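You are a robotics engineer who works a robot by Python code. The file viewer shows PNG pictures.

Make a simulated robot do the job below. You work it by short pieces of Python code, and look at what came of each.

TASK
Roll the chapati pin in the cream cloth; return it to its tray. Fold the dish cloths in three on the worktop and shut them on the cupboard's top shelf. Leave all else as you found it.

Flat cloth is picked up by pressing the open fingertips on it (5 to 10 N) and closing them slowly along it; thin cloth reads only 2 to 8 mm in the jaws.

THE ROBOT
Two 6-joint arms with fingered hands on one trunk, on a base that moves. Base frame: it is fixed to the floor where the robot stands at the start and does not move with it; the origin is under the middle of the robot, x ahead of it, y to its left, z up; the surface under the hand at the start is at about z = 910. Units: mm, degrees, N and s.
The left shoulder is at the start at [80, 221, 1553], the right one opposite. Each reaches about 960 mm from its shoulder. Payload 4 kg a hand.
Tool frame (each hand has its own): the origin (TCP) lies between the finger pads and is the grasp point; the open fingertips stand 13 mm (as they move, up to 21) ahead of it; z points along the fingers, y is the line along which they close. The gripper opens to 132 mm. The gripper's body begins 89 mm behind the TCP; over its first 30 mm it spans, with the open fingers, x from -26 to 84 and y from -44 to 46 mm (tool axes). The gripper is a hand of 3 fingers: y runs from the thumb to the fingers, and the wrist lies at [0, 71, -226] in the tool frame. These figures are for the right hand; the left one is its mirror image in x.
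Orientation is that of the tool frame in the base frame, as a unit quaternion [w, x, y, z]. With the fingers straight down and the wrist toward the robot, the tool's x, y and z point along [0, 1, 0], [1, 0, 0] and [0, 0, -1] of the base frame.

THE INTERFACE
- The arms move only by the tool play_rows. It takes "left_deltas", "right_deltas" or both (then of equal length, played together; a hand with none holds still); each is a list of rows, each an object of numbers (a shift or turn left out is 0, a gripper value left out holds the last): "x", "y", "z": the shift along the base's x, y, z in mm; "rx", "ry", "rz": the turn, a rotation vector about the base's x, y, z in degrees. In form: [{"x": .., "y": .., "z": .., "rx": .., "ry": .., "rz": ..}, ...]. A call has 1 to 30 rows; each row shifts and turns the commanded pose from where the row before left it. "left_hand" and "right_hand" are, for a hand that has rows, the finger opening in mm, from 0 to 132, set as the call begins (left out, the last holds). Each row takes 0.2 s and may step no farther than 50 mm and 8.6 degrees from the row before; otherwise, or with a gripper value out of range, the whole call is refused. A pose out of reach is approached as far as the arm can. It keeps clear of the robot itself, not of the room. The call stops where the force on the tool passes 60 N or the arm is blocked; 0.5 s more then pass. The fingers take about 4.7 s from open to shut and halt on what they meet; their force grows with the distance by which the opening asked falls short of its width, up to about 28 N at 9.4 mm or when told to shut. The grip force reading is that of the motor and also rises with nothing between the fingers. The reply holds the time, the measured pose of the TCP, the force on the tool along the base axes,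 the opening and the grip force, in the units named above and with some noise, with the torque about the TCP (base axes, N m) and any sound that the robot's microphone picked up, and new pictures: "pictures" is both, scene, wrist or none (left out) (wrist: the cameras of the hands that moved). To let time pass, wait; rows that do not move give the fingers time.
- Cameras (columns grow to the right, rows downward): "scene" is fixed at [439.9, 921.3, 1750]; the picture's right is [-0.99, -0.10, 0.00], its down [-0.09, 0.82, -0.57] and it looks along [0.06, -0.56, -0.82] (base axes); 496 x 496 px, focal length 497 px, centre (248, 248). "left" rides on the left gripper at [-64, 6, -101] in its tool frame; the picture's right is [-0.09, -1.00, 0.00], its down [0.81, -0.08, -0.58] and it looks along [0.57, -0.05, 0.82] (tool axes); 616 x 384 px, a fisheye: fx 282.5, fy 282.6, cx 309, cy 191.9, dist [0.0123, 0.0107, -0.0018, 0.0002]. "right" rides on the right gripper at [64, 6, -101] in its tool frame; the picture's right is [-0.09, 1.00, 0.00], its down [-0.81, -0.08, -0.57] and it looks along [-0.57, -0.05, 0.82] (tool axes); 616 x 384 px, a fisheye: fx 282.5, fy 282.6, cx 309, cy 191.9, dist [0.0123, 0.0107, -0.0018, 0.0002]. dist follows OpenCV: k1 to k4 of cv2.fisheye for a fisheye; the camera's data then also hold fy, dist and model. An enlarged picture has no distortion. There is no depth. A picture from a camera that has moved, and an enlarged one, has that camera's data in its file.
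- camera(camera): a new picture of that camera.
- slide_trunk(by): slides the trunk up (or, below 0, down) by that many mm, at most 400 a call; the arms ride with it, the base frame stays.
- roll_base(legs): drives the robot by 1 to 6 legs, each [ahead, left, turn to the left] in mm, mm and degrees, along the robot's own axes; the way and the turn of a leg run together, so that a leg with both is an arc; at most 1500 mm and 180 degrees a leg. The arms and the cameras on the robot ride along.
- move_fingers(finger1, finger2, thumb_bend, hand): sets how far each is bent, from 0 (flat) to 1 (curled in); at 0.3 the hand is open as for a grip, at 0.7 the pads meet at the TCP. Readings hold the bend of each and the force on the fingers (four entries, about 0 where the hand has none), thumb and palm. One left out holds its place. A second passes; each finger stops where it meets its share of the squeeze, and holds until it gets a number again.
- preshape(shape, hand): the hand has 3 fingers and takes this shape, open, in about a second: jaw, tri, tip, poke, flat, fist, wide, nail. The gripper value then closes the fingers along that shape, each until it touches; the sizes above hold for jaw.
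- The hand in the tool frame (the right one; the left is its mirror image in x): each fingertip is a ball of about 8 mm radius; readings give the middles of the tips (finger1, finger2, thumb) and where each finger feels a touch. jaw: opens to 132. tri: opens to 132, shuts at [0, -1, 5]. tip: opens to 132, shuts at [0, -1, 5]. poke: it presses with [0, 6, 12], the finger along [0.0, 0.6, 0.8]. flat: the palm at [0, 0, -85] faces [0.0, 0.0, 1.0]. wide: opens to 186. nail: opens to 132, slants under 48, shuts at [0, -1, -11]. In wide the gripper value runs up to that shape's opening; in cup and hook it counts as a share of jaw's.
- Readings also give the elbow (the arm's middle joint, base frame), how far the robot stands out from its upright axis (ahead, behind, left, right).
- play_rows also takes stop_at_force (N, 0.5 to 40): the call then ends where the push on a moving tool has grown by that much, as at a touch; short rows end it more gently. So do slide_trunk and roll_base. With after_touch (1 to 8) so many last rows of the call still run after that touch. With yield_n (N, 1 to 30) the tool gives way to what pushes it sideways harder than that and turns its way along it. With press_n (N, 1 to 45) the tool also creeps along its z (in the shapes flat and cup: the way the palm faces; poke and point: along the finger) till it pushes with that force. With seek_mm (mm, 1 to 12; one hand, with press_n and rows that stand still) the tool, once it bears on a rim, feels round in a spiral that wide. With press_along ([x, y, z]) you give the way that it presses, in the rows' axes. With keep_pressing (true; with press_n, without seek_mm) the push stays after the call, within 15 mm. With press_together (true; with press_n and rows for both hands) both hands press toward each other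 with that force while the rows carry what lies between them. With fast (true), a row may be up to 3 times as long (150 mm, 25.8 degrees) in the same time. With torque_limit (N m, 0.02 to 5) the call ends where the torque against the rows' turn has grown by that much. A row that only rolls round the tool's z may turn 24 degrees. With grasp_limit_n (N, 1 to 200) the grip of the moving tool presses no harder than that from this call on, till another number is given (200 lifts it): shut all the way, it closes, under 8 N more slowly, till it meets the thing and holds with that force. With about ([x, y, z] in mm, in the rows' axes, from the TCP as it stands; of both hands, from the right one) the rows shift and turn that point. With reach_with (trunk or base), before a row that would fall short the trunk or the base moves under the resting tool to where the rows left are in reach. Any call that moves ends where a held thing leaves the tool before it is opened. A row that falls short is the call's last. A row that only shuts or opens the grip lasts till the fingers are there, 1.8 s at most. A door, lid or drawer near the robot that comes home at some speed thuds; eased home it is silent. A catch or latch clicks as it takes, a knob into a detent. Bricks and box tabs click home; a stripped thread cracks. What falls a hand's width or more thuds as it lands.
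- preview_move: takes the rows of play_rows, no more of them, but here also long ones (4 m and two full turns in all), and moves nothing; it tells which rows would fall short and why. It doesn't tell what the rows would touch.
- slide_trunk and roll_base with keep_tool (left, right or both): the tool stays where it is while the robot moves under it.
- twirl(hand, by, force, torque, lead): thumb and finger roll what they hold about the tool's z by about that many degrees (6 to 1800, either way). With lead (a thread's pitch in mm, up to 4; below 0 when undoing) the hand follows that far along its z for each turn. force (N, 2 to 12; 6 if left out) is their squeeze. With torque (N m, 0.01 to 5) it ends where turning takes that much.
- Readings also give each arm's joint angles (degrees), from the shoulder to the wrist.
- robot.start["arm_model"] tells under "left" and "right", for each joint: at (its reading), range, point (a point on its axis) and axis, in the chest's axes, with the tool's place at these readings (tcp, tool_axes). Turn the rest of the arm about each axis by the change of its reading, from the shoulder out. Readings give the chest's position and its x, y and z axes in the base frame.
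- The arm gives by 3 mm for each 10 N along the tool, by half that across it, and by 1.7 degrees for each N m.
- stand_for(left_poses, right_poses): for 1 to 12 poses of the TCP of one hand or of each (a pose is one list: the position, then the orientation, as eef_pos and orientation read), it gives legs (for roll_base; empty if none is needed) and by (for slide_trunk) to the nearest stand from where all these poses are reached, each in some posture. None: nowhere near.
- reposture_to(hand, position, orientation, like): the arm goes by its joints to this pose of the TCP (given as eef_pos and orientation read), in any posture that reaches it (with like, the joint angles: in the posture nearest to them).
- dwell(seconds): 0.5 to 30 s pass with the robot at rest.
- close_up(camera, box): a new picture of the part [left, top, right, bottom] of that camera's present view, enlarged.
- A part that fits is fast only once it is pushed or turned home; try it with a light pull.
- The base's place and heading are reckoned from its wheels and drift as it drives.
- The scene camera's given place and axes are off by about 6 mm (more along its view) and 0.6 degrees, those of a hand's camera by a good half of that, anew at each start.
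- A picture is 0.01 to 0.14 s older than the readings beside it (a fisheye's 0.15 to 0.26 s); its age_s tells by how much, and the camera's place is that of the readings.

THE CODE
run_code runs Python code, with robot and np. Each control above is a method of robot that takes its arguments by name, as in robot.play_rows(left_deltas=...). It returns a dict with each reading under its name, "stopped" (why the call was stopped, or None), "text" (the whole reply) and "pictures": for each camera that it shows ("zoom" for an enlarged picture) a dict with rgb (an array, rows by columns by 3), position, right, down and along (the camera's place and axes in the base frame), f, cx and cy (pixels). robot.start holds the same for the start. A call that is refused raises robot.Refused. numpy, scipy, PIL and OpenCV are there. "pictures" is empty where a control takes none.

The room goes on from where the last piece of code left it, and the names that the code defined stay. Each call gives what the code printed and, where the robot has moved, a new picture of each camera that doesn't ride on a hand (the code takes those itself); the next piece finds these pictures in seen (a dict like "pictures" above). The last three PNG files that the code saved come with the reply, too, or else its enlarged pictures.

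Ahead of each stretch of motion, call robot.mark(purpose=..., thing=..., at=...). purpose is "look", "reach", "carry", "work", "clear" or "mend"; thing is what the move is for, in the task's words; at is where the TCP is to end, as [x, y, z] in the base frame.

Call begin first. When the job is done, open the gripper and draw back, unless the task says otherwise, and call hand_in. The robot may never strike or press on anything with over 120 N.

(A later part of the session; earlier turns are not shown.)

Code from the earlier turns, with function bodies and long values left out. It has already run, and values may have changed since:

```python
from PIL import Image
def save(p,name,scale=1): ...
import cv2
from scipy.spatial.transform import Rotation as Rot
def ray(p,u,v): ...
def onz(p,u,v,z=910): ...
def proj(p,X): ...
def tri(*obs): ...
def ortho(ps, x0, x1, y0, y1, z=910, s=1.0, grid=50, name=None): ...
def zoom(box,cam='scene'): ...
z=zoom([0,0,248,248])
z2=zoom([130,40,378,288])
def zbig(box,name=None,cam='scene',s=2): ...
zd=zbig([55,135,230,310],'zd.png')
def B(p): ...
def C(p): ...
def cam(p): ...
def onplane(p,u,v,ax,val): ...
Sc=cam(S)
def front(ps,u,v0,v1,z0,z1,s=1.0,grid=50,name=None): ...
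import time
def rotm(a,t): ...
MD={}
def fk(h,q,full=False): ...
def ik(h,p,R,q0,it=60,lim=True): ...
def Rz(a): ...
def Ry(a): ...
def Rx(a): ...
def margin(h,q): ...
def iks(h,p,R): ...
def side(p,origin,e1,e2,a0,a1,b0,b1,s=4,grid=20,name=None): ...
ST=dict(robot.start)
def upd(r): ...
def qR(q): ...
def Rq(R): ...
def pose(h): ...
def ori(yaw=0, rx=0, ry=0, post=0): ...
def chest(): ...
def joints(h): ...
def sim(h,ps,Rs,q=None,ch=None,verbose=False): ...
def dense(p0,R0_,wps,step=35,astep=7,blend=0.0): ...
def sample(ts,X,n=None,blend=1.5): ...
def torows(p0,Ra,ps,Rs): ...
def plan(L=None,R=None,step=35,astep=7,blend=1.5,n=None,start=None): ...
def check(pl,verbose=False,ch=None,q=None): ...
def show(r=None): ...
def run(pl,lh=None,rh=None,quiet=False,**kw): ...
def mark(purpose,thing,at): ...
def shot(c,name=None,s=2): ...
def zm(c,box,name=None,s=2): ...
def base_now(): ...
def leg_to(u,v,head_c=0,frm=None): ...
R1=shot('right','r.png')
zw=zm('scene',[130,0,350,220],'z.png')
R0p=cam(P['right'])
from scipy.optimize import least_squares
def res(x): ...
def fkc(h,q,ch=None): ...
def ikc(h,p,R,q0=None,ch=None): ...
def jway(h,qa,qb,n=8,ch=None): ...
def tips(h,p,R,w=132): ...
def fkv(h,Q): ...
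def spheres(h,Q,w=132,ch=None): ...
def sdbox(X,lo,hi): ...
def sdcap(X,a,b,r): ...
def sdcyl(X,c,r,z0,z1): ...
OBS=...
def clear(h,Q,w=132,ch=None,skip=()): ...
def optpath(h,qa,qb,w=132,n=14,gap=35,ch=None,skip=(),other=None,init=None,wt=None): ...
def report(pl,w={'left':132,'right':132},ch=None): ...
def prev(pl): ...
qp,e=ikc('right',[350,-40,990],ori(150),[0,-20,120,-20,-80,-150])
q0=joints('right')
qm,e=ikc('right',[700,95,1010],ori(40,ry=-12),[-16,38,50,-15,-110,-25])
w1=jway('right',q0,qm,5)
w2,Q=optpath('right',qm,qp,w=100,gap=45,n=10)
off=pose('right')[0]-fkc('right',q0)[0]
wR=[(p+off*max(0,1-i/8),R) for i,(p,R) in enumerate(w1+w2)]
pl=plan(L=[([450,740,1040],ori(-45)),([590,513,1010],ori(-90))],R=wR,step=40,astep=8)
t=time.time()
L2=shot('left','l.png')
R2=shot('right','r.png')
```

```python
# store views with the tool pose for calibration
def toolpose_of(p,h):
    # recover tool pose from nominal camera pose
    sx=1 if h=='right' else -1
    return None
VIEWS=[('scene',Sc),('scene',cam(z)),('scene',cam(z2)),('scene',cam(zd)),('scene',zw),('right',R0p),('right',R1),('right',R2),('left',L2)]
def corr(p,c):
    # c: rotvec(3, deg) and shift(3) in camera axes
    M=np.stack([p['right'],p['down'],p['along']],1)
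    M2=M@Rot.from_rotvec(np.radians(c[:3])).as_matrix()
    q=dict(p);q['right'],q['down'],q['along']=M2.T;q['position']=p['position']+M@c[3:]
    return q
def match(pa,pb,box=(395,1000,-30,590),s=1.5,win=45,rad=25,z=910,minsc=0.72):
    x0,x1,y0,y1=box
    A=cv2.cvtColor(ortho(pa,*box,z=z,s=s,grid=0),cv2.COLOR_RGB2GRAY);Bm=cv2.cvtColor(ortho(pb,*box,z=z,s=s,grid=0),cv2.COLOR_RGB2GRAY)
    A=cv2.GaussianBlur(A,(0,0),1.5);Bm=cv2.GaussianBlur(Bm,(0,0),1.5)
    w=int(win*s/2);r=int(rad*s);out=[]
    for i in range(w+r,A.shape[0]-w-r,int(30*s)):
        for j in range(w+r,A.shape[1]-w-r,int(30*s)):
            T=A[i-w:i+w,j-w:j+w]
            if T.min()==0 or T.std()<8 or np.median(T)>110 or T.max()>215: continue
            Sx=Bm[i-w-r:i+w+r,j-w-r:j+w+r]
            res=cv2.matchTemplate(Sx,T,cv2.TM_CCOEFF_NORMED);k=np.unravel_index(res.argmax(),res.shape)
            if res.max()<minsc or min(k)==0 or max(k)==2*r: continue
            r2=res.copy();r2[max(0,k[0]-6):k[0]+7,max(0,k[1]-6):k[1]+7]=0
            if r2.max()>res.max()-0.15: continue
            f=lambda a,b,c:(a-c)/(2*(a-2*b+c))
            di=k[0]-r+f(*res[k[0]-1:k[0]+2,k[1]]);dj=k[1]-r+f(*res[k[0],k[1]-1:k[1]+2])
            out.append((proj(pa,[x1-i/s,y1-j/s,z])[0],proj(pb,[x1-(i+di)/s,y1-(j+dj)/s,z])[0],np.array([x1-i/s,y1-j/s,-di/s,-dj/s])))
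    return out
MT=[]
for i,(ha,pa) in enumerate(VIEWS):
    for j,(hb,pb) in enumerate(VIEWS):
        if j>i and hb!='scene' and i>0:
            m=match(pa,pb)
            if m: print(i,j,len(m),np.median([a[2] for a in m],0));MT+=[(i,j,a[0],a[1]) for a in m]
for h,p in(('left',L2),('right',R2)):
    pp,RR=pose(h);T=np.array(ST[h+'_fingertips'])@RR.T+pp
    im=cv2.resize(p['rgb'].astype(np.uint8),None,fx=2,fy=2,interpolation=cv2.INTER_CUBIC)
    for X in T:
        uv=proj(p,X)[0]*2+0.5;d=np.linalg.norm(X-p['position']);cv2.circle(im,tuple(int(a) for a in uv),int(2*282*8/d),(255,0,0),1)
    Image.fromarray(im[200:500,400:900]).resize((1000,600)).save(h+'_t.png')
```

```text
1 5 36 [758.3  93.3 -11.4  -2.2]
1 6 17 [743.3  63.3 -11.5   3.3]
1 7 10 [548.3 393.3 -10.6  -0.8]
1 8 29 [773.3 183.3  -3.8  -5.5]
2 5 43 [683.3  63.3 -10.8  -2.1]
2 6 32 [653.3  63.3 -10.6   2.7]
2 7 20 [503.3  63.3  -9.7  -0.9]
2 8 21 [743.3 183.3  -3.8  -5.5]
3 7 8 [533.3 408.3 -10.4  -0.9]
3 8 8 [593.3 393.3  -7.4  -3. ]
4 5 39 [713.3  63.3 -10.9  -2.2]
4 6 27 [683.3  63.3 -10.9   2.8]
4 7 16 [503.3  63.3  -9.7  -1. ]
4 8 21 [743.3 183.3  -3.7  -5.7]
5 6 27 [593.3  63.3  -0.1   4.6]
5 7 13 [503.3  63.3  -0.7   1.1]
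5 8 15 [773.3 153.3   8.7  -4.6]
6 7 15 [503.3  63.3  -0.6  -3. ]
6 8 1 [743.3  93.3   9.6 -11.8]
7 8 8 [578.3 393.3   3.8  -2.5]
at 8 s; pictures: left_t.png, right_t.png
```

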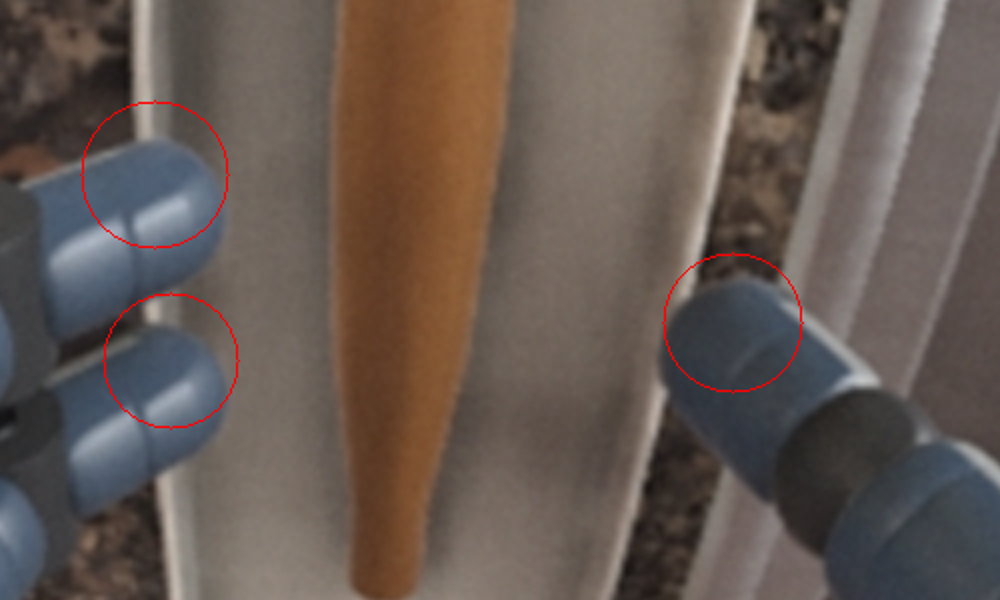

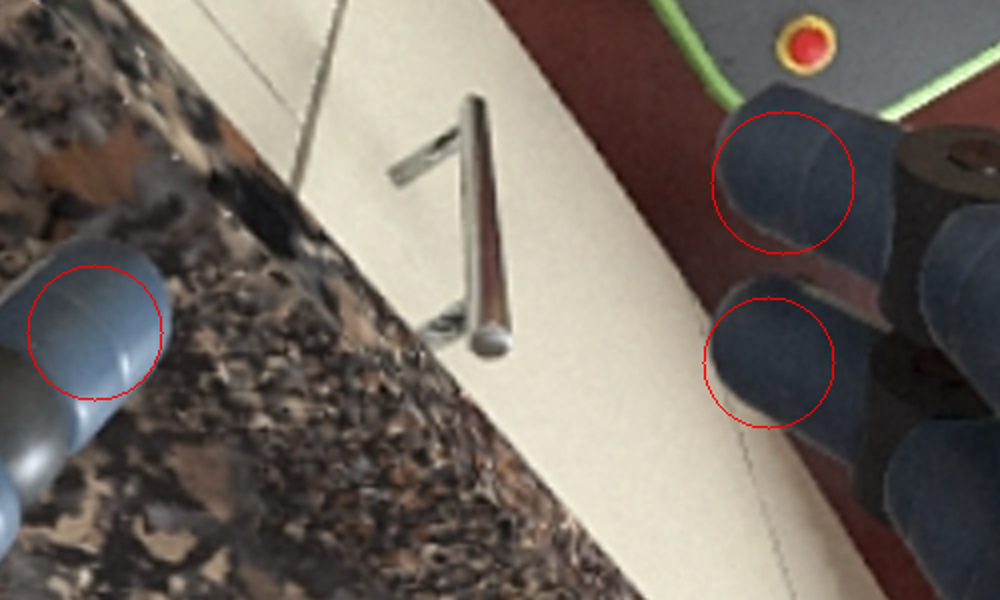

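```python
TIPOBS=[]
for h,p,px in(('left',L2,[(155,210),(162,391),(733,350)]),('right',R2,[(786,158),(773,341),(101,310)])):
    pp,RR=pose(h);T=np.array(ST[h+'_fingertips'])@RR.T+pp
    for X,(a,b) in zip(T,px):
        uv=np.array([200+(a+.5)/4-.5,100+(b+.5)/4-.5]);TIPOBS.append((h,p,X,uv));print(h,proj(p,X)[0],uv)
EPOCH={5:0}  # views taken before the drive
HI={'scene':0,'left':1,'right':2}
def rays(p,UV):
    UV=np.atleast_2d(UV)
    if p.get('model')=='fisheye':
        xd=(UV[:,0]-p['cx'])/p['f'];yd=(UV[:,1]-p['cy'])/p['fy'];td=np.hypot(xd,yd);t=td.copy();k=p['dist']
        for _ in range(8): t-=(t*(1+k[0]*t**2+k[1]*t**4+k[2]*t**6+k[3]*t**8)-td)/(1+3*k[0]*t**2+5*k[1]*t**4+7*k[2]*t**6+9*k[3]*t**8)
        s=np.sin(t)/np.maximum(td,1e-9);L=np.stack([xd*s,yd*s,np.cos(t)],-1)
    else: L=np.stack([(UV[:,0]-p['cx'])/p['f'],(UV[:,1]-p['cy'])/p['f'],np.ones(len(UV))],-1)
    d=L@np.stack([p['right'],p['down'],p['along']]);return d/np.linalg.norm(d,axis=1,keepdims=True)
def onzs(p,UV,z):
    d=rays(p,UV);return p['position']+d*((z-p['position'][2])/d[:,2])[:,None]
ZT=[910,2.0]
def bundle():
    G={}
    for i,j,a,b in MT: G.setdefault((i,j),[]).append(np.r_[a,b])
    G={k:np.array(v) for k,v in G.items()}
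    def f(x):
        cs=x[:18].reshape(3,6);zt=x[18];dr=x[19:22]
        V=[corr(p,cs[HI[h]]) for h,p in VIEWS];o=[]
        for (i,j),A in G.items():
            Xa=onzs(V[i],A[:,:2],zt)[:,:2];Xb=onzs(V[j],A[:,2:],zt)[:,:2]
            if i in EPOCH: Xa=(Xa-[80,165])@Rz(dr[2])[:2,:2].T+[80,165]+dr[:2]
            if j in EPOCH: Xb=(Xb-[80,165])@Rz(dr[2])[:2,:2].T+[80,165]+dr[:2]
            o.append(((Xa-Xb)/max(1,np.sqrt(len(A)/4))/0.7).ravel())
        for h,p,X,uv in TIPOBS: o.append((proj(corr(p,cs[HI[h]]),X)[0]-uv)/1.2)
        o.append((cs/np.array([[.45]*3+[5,5,8],[.3]*3+[2.5]*3,[.3]*3+[2.5]*3])).ravel())
        o.append([(zt-ZT[0])/ZT[1]]);o.append(dr/[3,3,.3])
        return np.concatenate(o)
    s=least_squares(f,np.r_[np.zeros(18),910,0,0,0],loss='soft_l1')
    print('cost',s.cost,len(s.fun));print(np.round(s.x[:18].reshape(3,6),2).tolist(),np.round(s.x[18:],2).tolist())
    return s.x
BX=bundle()
CAL={h:BX[:18].reshape(3,6)[i] for h,i in HI.items()}
def cc(h,p): q=corr(p,CAL[h]);q['raw']=p;q['cam']=h;return q
def shot(c,name=None,s=2):
    p=cc(c,cam(robot.camera(camera=c)['pictures'][c]))
    if name: save(p,name,s)
    return p
def zm(c,box,name=None,s=2):
    p=cc(c,cam(robot.close_up(camera=c,box=[int(a) for a in box])['pictures']['zoom']))
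    if name: save(p,name,s)
    return p
a=ortho([cc('scene',Sc),cc('scene',cam(z2)),cc('scene',cam(z))],380,820,80,600,z=911.5,s=2,name='o.png')
b=ortho([cc('left',L2)],460,760,440,580,z=927,s=3,grid=20);c_=ortho([cc('scene',cam(zd))],460,760,440,580,z=927,s=3,grid=20)
Image.fromarray(np.hstack([b,c_])).save('o2.png')
```

```text
left [238.4 143.3] [238.4 152.1]
left [242.4 190.1] [240.1 197.4]
left [383.1 180.7] [382.9 187.1]
right [395.6 145.3] [396.1 139.1]
right [391.9 190.4] [392.9 184.9]
right [223.7 182.8] [224.9 177.1]
cost 14.928245240802799 846
[[0.23, 0.28, -0.3, 4.47, 3.68, 8.76], [0.01, 0.03, 0.21, -0.07, -3.12, -0.5], [-0.02, -0.03, -0.16, -0.06, 2.25, -0.46]] [912.43, -1.02, 2.04, 0.27]
at 8 s; pictures: o.png, o2.png
```

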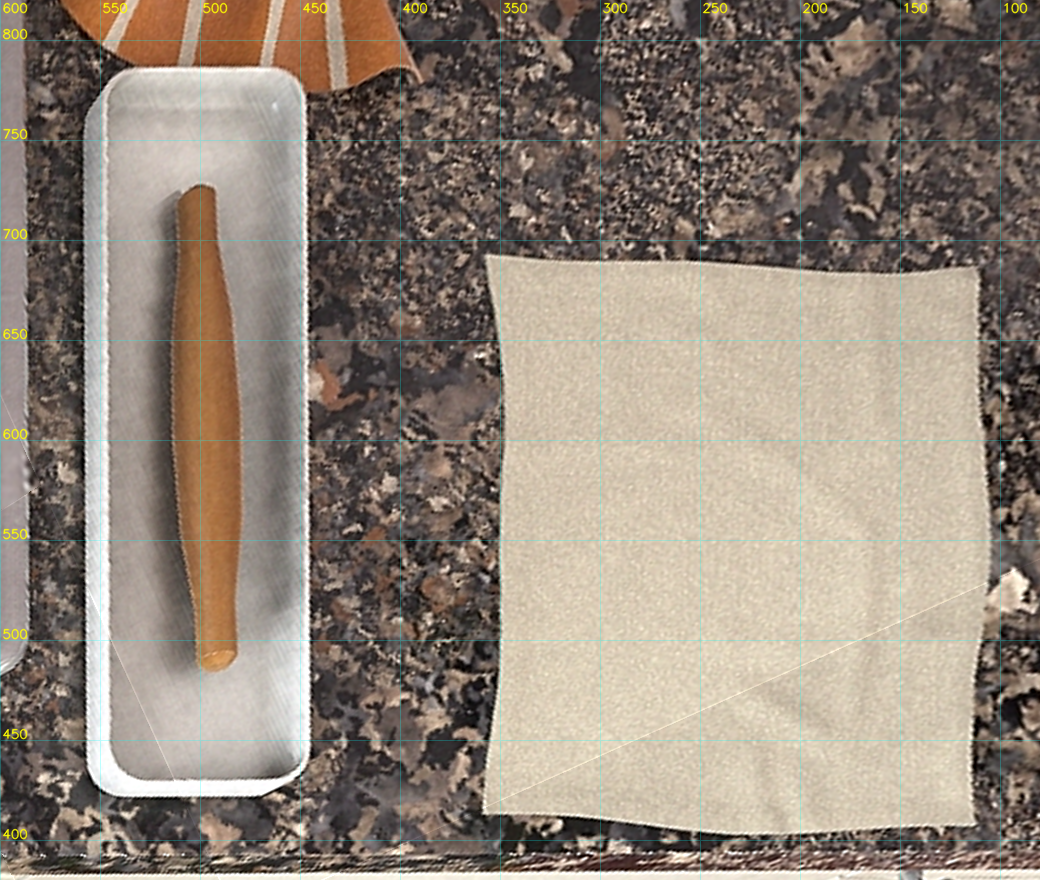

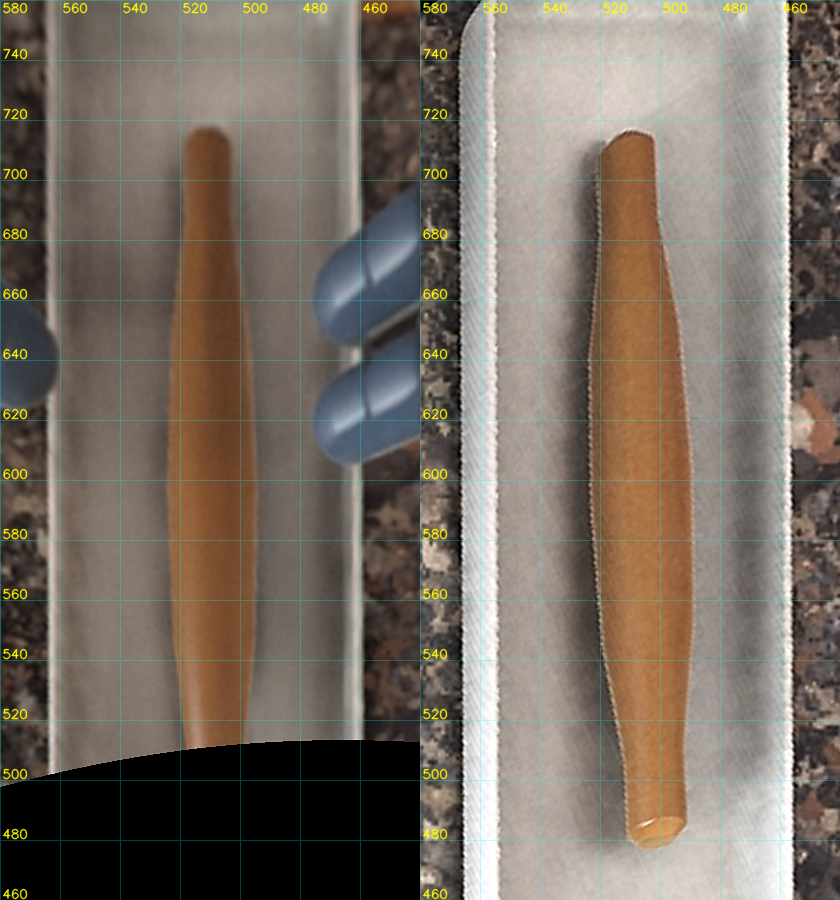

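```python
def hold(h,n,**kw):
    r=upd(robot.play_rows(**{h+'_deltas':[{}]*n},**kw));return r
def ff(h): print(h,'ff',ST[h+'_finger forces'],'tips',ST[h+'_fingertips'],'bend',ST[h+'_bend'])
mark('reach','chapati pin',[596,509.5,932])
pl=plan(L=[([596,509.5,960],ori(-91),25),([596,509.5,932],None,12)]);check(pl)
r=run(pl)
r=hold('left',3,left_hand=18,grasp_limit_n=12);show(r);ff('left');print(r['text'][-400:])
shot('left','l.png');
```

```text
left rows 6 maxerr 0.2 margin [100.  75.  53. 124.  20.  68.] qend [  7.   9.  81. -40. -85. -97.] dq 4 minelbow z 1190 minwrist z 1158
left [595.9 510.1 932.6] z [0.0, 0.0, -1.0] y [-0.03, -1.0, 0.0] F [ 1.   2.8 -0.6] w 47.6 gf 0.1 q [  7.   9.  83. -40. -86. -97.]
right [348. -41. 991.] z [-0.0, 0.0, -1.0] y [-0.87, 0.5, 0.0] F [-4.5 -4.3  5.9] w 60.2 gf 0.0 q [ -21.  -39.  132.  -33.  -69. -123.]
t 9.4 chest [  81.5  165.  1553.3] {}
left [595.7 510.1 931.9] z [0.0, 0.0, -1.0] y [-0.02, -1.0, 0.0] F [ 1.2  2.9 -1.3] w 26.2 gf 12.3 q [  7.   9.  83. -40. -86. -97.]
right [348.1 -40.9 991. ] z [-0.0, 0.0, -1.0] y [-0.87, 0.5, 0.0] F [-4.6 -4.4  5.9] w 60.2 gf 0.2 q [ -21.  -39.  132.  -33.  -69. -123.]
t 10.7 chest [  81.6  165.  1553.2] {}
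left ff [5.1, 5.0, 0.0, 0.0, 10.0, 0.0] tips [[-12.1, 20.1, 5.2], [12.3, 19.3, 4.6], [-0.3, -19.9, 2.6]] bend [0.63, 0.63, 0.62]
1.4, -39.4, 0.0, 132.0, -32.6, -68.7, -122.9]
right_elbow: [-72.0, -116.0, 1239.0]
left joints allow a turn about the tool's z of: [60.0, -50.0]
trunk travel left (down, up): [-806.0, 34.0]
robot x, y, heading: [128.3, 133.2, -17.8]
stands out: [560.0, 290.0, 410.0, 360.0]
chest position: [128.6, 131.7, 1553.2]
chest axes: [[0.9524, -0.3049, -0.0011], [0.3049, 0.9524, 0.0], [0.0011, -0.0003, 1.0]]
at 11 s; pictures: scene, l.png
```

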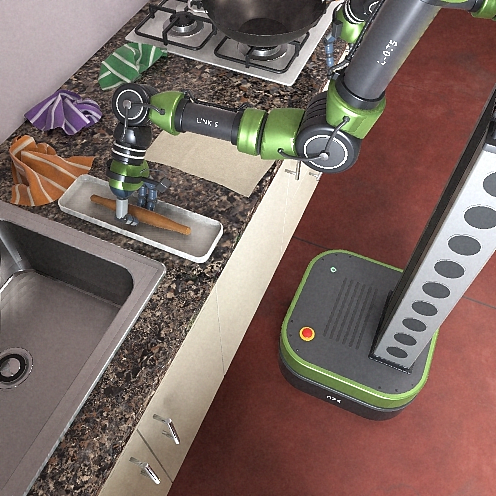

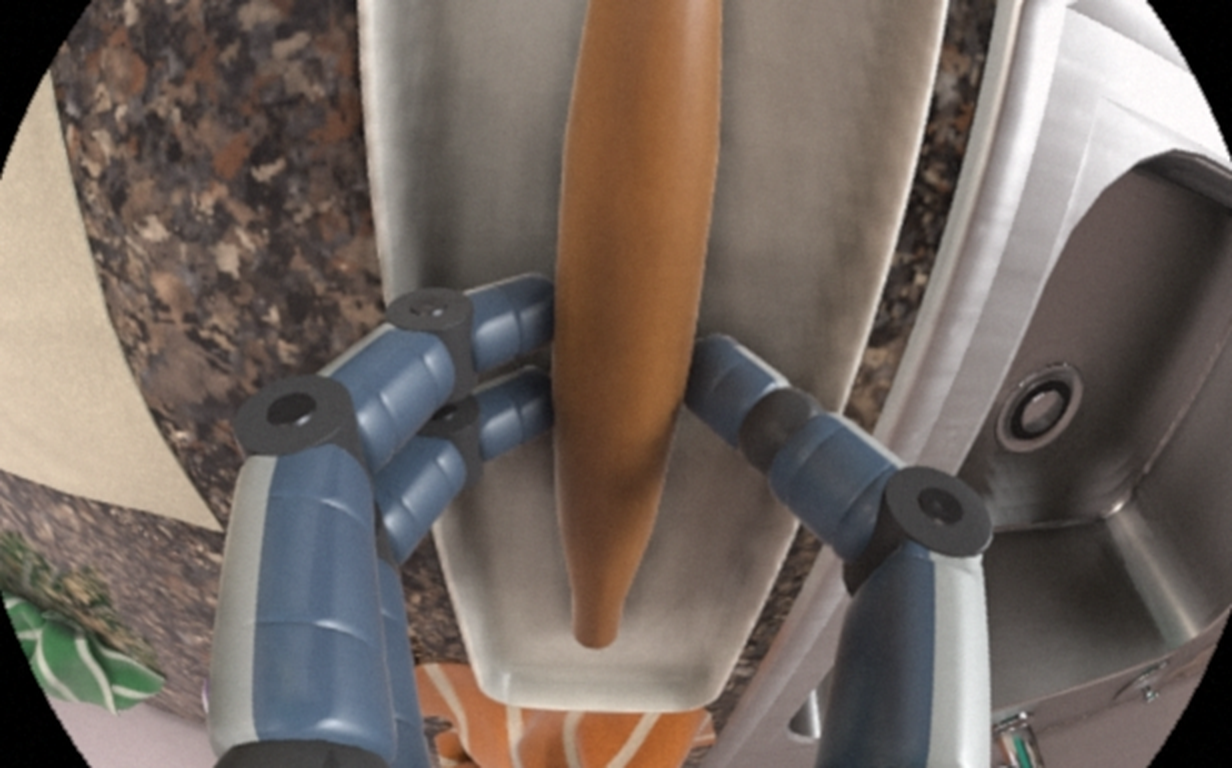

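```python
zm('scene',[300,0,400,100],'z.png');shot('right','r.png')
print(ST['right_wrist_torque'],ST['left_wrist_torque'],ST['right_finger forces'])
```

```text
[0.55, -0.86, 0.15] [-0.31, 0.28, 0.15] [0.0, 0.0, 0.0, 0.1, 0.1, 0.1]
at 11 s; pictures: z.png, r.png
```

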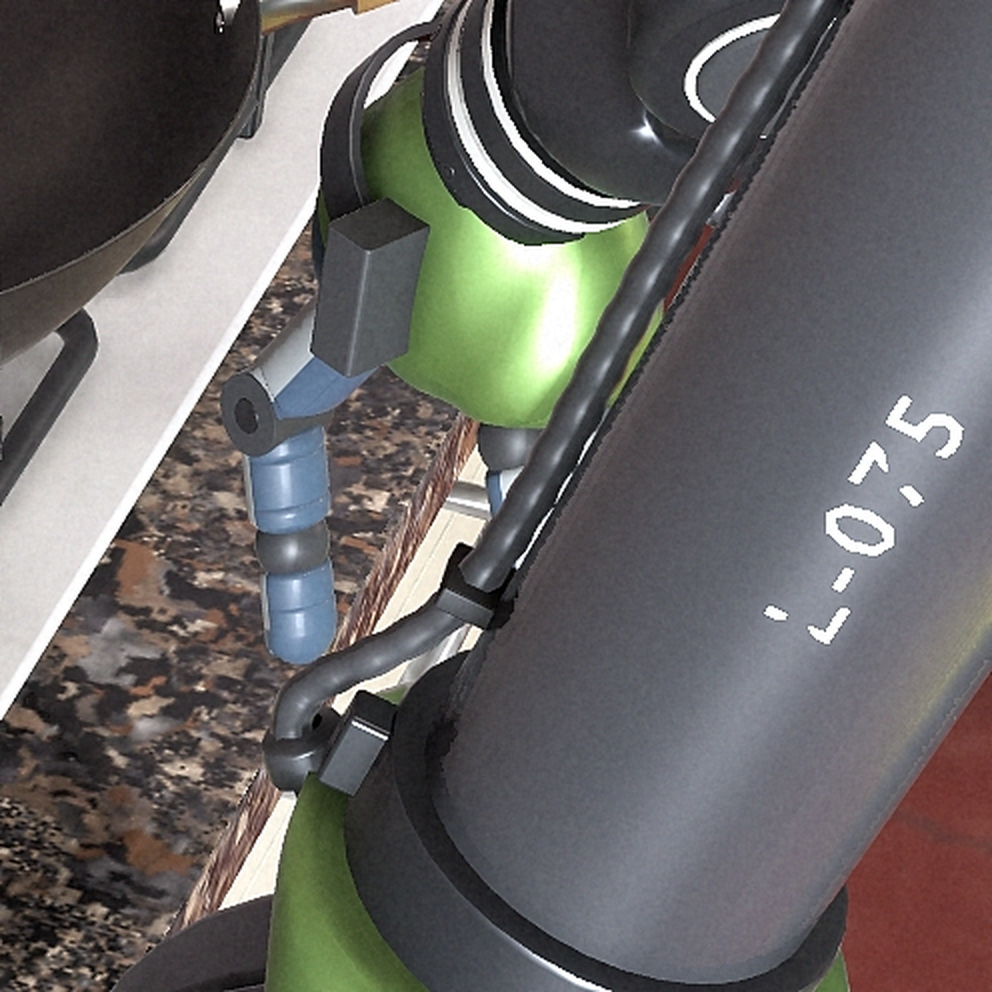

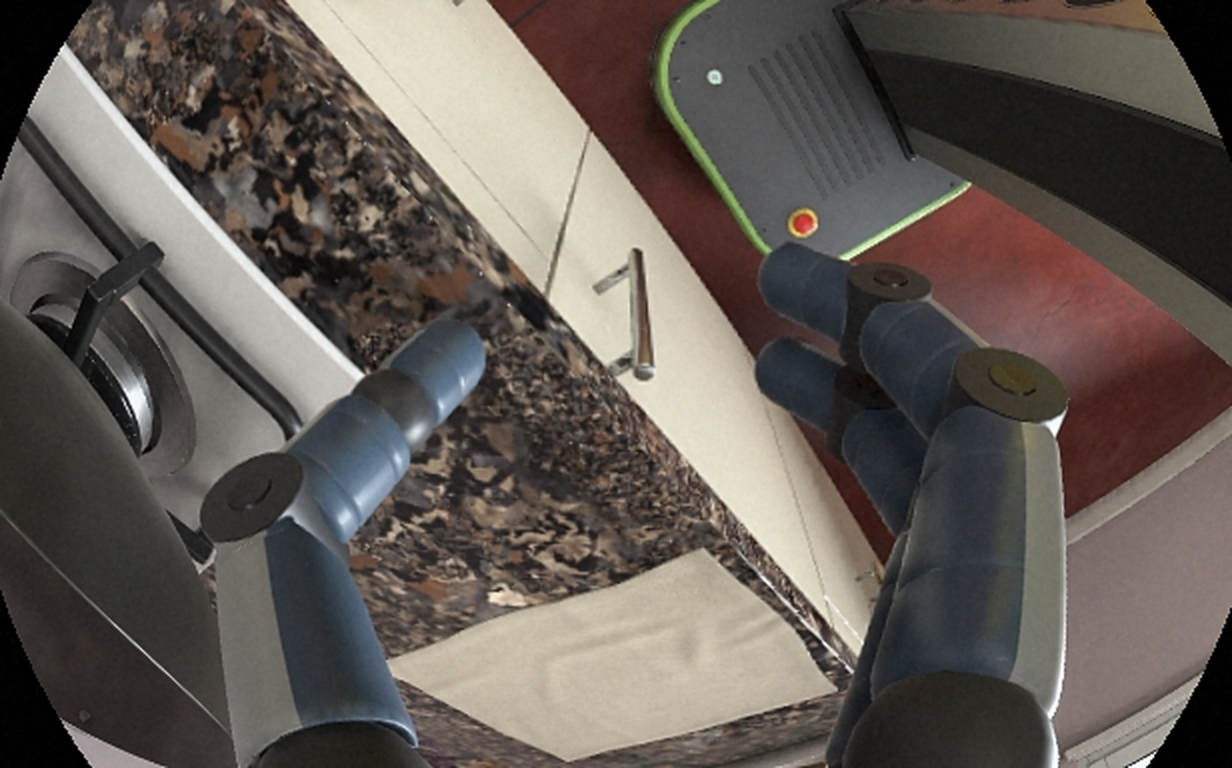

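```python
mark('carry','chapati pin',[547,208,930])
pl=plan(L=[([596,509.5,985],None,25),([547,208,975],ori(-90),42),([547,208,938],None,15)]);check(pl);report(pl,{'left':30,'right':60})
r=run(pl)
if not r['stopped']:
    L3=shot('left','l.png')
    pl=plan(L=[([547,208,924],None,2.5)],blend=0.5)
    r=run(pl,stop_at_force=3);ff('left')
    shot('right','r.png')
```

```text
left rows 14 maxerr 0.0 margin [ 74.  73.  54. 123.   0.  71.] qend [ -33.   13.   78.  -35. -111.  -65.] dq 5 minelbow z 1186 minwrist z 1164
left {'counter': 14, 'wall': 351, 'wok': 94, 'wokh': 293, 'wokl': 208, 'hob': 194, 'tray': -9}
arm-arm 147 (np.int64(11), np.int64(10), np.int64(8))
left [547.4 207.3 938.2] z [0.0, 0.0, -1.0] y [0.0, -1.0, -0.0] F [ 0.9  2.9 -2.4] w 26.2 gf 12.3 q [ -33.   12.   79.  -36. -111.  -64.]
right [348.  -41.7 990.8] z [-0.0, 0.0, -1.0] y [-0.87, 0.5, 0.0] F [-4.3 -4.5  5.6] w 60.2 gf 0.0 q [ -21.  -39.  132.  -33.  -69. -123.]
t 14.1 chest [  81.5  163.8 1553.2] {}
STOPPED stopped in row 7 (left hand): the force on the tool changed by as much as was asked; the commanded pose now lies on the row's line, as far along as the tool got
left [546.6 207.7 927.8] z [0.0, 0.0, -1.0] y [0.0, -1.0, -0.0] F [ 0.1 -0.5 -0.1] w 26.4 gf 12.2 q [ -33.   12.   77.  -35. -110.  -63.]
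right [348.1 -41.6 990.8] z [-0.0, 0.0, -1.0] y [-0.87, 0.5, 0.0] F [-4.2 -4.3  5.7] w 60.2 gf 0.0 q [ -21.  -39.  132.  -33.  -69. -123.]
t 16.1 chest [  81.7  163.9 1553.2] {}
left ff [5.6, 5.5, 0.1, 0.0, 10.9, 0.0] tips [[-12.1, 20.1, 5.2], [12.3, 19.3, 4.6], [-0.3, -19.9, 2.6]] bend [0.63, 0.63, 0.62]
at 16 s; pictures: scene, l.png, r.png
```

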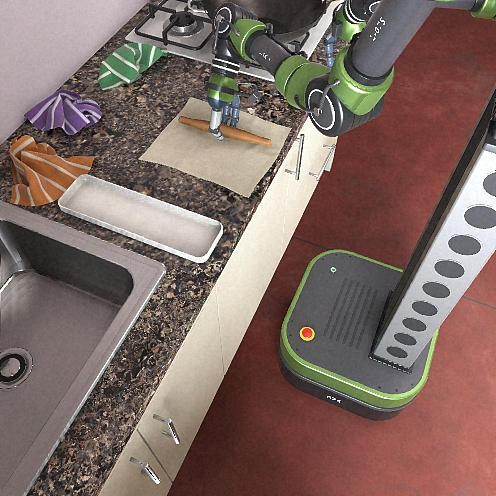

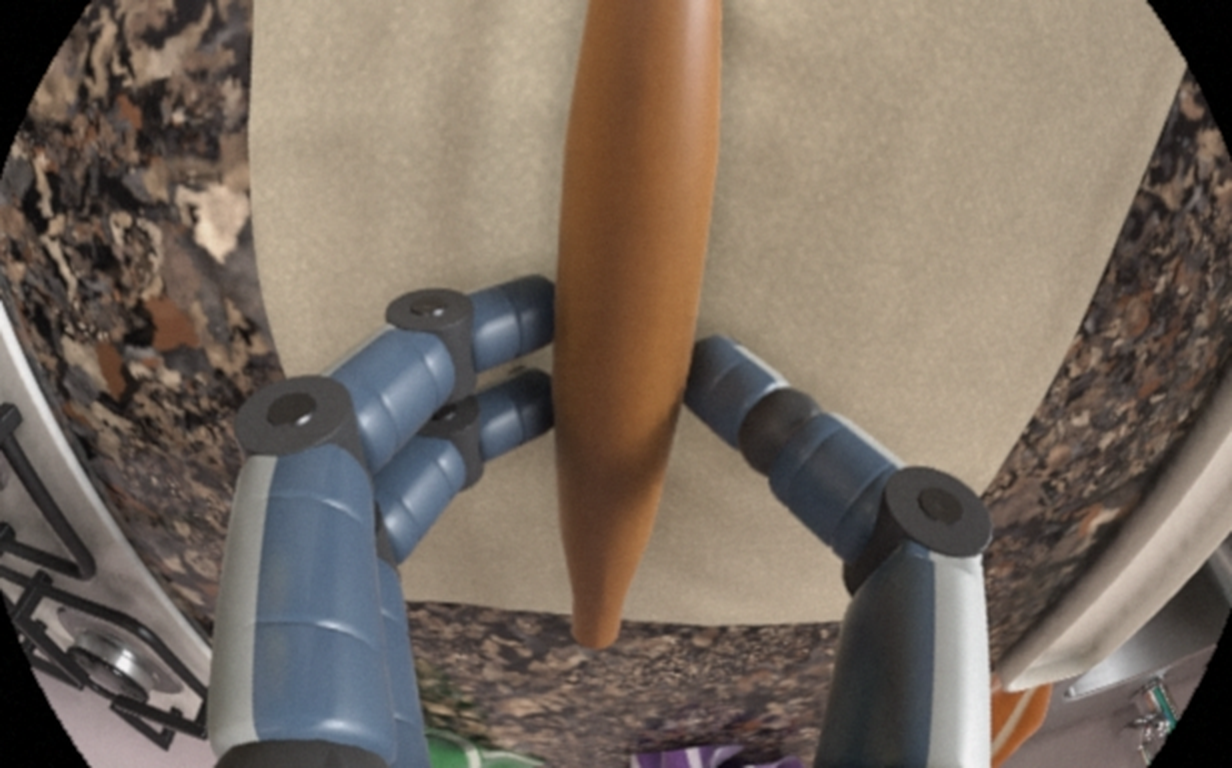

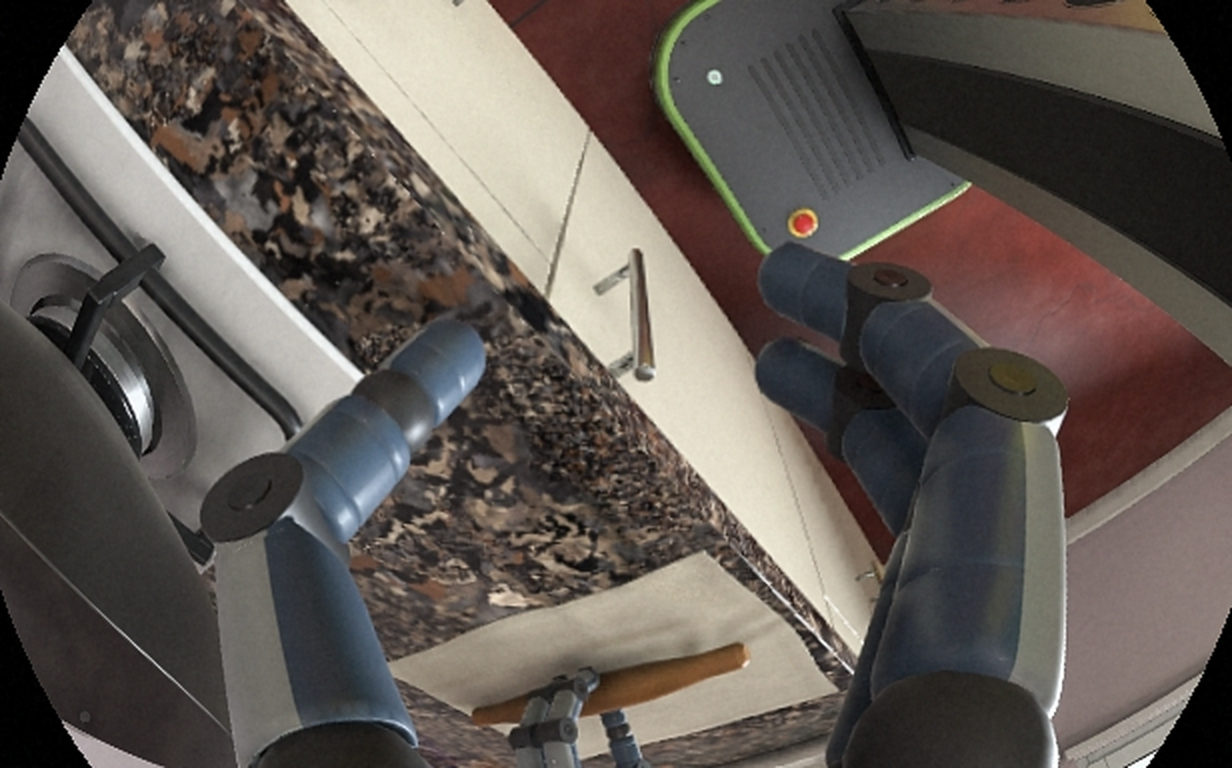

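```python
mark('reach','cream cloth',[547,135,924])
r=hold('left',2,left_hand=36,grasp_limit_n=200)
pl=plan(L=[([547,208,965],ori(-91,ry=-3),18),([547,135,965],ori(-92,rx=-1.5,ry=-2),30),([547,135,936],ori(-92,rx=-1.5),15)]);check(pl);prev(pl)
r=run(pl);ff('left')
L4=shot('left','l.png');Z4=zm('scene',[130,80,300,210],'z.png')
a=ortho([Z4],390,710,60,380,z=913,s=2.5,grid=20,name='o.png')
```

```text
left rows 8 maxerr 0.1 margin [ 67.  77.  63. 127.   1. 106.] qend [ -39.   19.   69.  -32. -110.  -59.] dq 4 minelbow z 1194 minwrist z 1160
every row is in reach
left [547.6 134.5 935.8] z [-0.0, -0.03, -1.0] y [-0.03, -1.0, 0.03] F [-0.3 -0.2 -0.2] w 34.9 gf 0.1 q [ -39.   19.   70.  -32. -111.  -58.]
right [348.  -41.8 990.8] z [-0.0, 0.0, -1.0] y [-0.87, 0.5, 0.0] F [-4.4 -4.9  5.8] w 60.2 gf 0.2 q [ -21.  -39.  132.  -33.  -69. -123.]
t 19.5 chest [  81.6  163.5 1553.2] {}
left ff [0.1, 0.0, 0.0, 0.1, 0.0, 0.0] tips [[-11.4, 25.2, 5.4], [12.2, 26.2, 4.8], [-0.8, -26.8, 4.3]] bend [0.59, 0.59, 0.6]
at 19 s; pictures: scene, l.png, z.png, o.png
```

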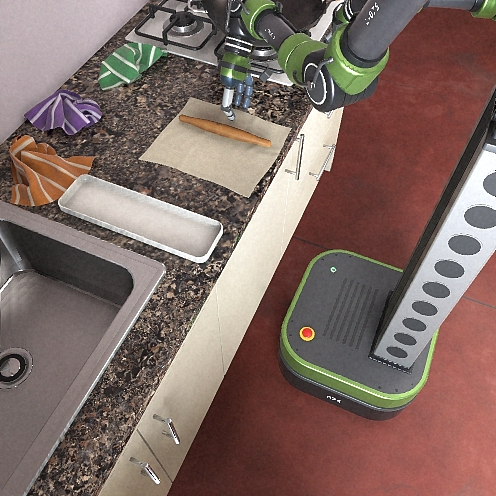

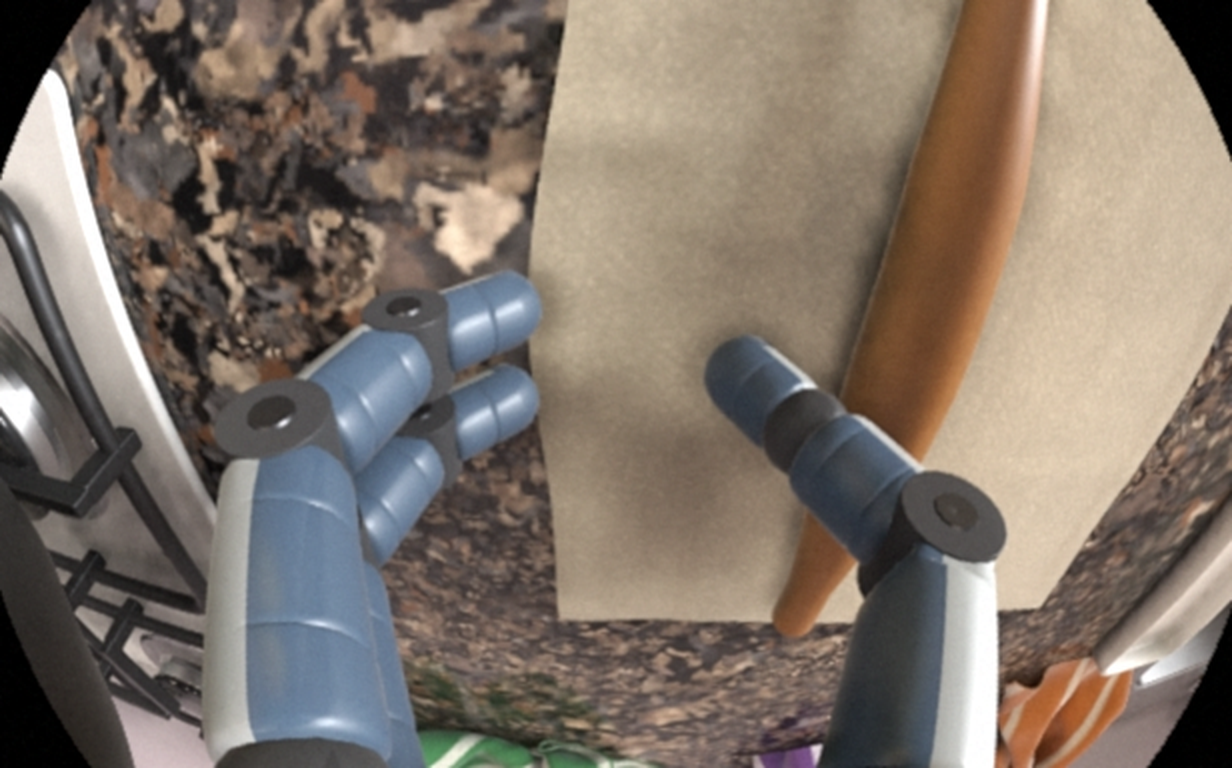

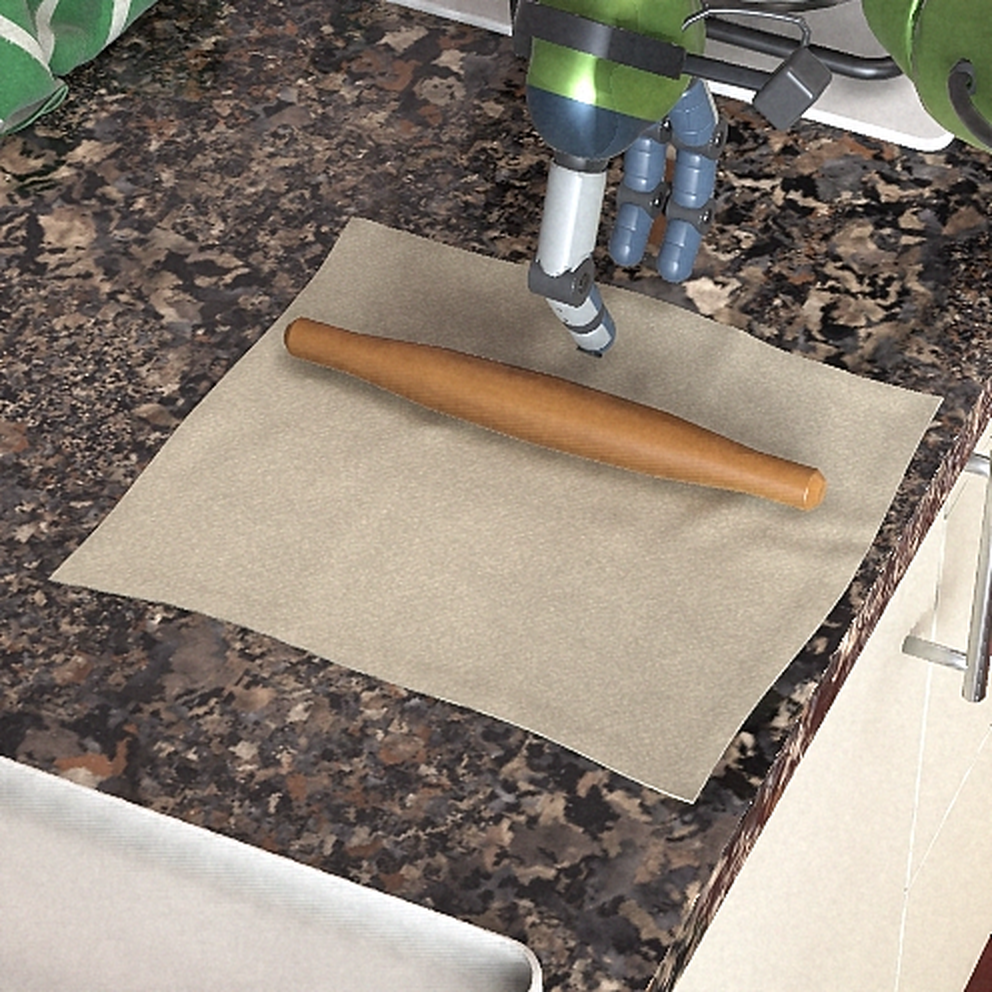

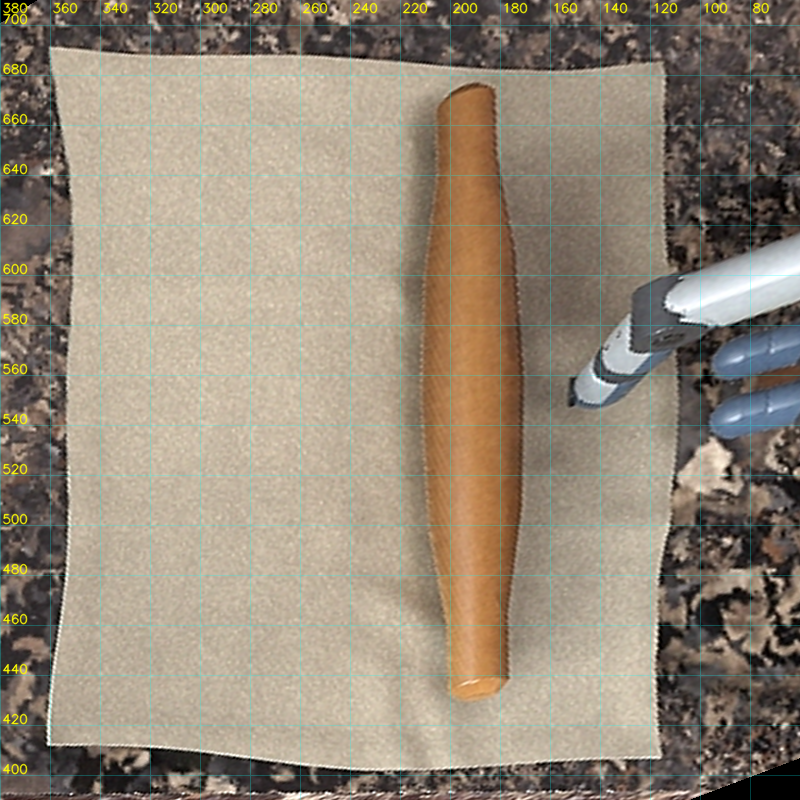

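```python
mark('reach','cream cloth',[547,139,924])
pl=plan(L=[([547,139,930],None,4),([547,139,919],None,2.5)],blend=0.5)
r=run(pl,stop_at_force=4);ff('left')
def dv(u=0,v=0,z=0):
    d=B([u,v,z]);return {'x':float(d[0]),'y':float(d[1]),'z':float(d[2])}
if r['stopped']:
    mark('work','cream cloth',[547,155,924])
    r=upd(robot.play_rows(left_deltas=[{}]*2,press_n=7));show(r);ff('left')
    r=upd(robot.play_rows(left_deltas=[dv(v=2.6)]*6+[{}]*3,left_hand=0,press_n=7));show(r);ff('left')
shot('left','l.png');zm('scene',[170,70,270,170],'z.png');
```

```text
STOPPED stopped in row 7 (left hand): the force on the tool changed by as much as was asked; the commanded pose now lies on the row's line, as far along as the tool got
left [546.8 139.  925.7] z [-0.0, -0.03, -1.0] y [-0.03, -1.0, 0.03] F [0.7 0.2 0.8] w 35.9 gf 0.1 q [ -39.   18.   68.  -32. -110.  -58.]
right [348.3 -41.8 990.6] z [-0.0, 0.0, -1.0] y [-0.87, 0.5, 0.0] F [-4.6 -4.6  5.9] w 60.2 gf 0.0 q [ -21.  -39.  132.  -33.  -69. -123.]
t 21.3 chest [  81.9  163.4 1553.1] {}
left ff [0.0, 0.1, 0.0, 0.0, 0.0, 0.1] tips [[-11.4, 25.2, 5.4], [12.2, 26.2, 4.8], [-0.8, -26.8, 4.3]] bend [0.59, 0.59, 0.59]
left [546.9 139.  924.8] z [-0.0, -0.02, -1.0] y [-0.03, -1.0, 0.02] F [0.2 0.8 7.5] w 36.7 gf 0.1 q [ -39.   19.   68.  -32. -109.  -58.]
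right [347.4 -41.7 991. ] z [-0.0, 0.0, -1.0] y [-0.87, 0.5, 0.0] F [-4.5 -4.6  5.9] w 60.2 gf 0.0 q [ -21.  -39.  132.  -33.  -69. -123.]
t 22.1 chest [  80.5  163.7 1553.4] {}
left ff [0.0, 0.0, 0.1, 0.0, 1.5, 0.0] tips [[-11.4, 25.2, 5.4], [12.2, 26.2, 4.8], [-0.8, -26.8, 4.3]] bend [0.59, 0.59, 0.59]
left [546.9 154.5 925.1] z [0.0, -0.03, -1.0] y [-0.03, -1.0, 0.03] F [ 0.2 -0.6  8.6] w 0.0 gf 27.8 q [ -38.   17.   71.  -32. -109.  -59.]
right [347.4 -41.8 990.9] z [-0.0, 0.0, -1.0] y [-0.87, 0.5, 0.0] F [-4.8 -4.6  5.7] w 60.2 gf 0.0 q [ -21.  -39.  132.  -33.  -69. -123.]
t 24.5 chest [  80.6  163.6 1553.3] {}
left ff [0.0, 0.0, 0.0, 0.1, 0.0, 0.0] tips [[-11.6, 1.8, 4.5], [11.7, 1.6, 5.8], [-0.7, -8.6, 4.3]] bend [0.72, 0.72, 0.7]
at 25 s; pictures: scene, l.png, z.png
```

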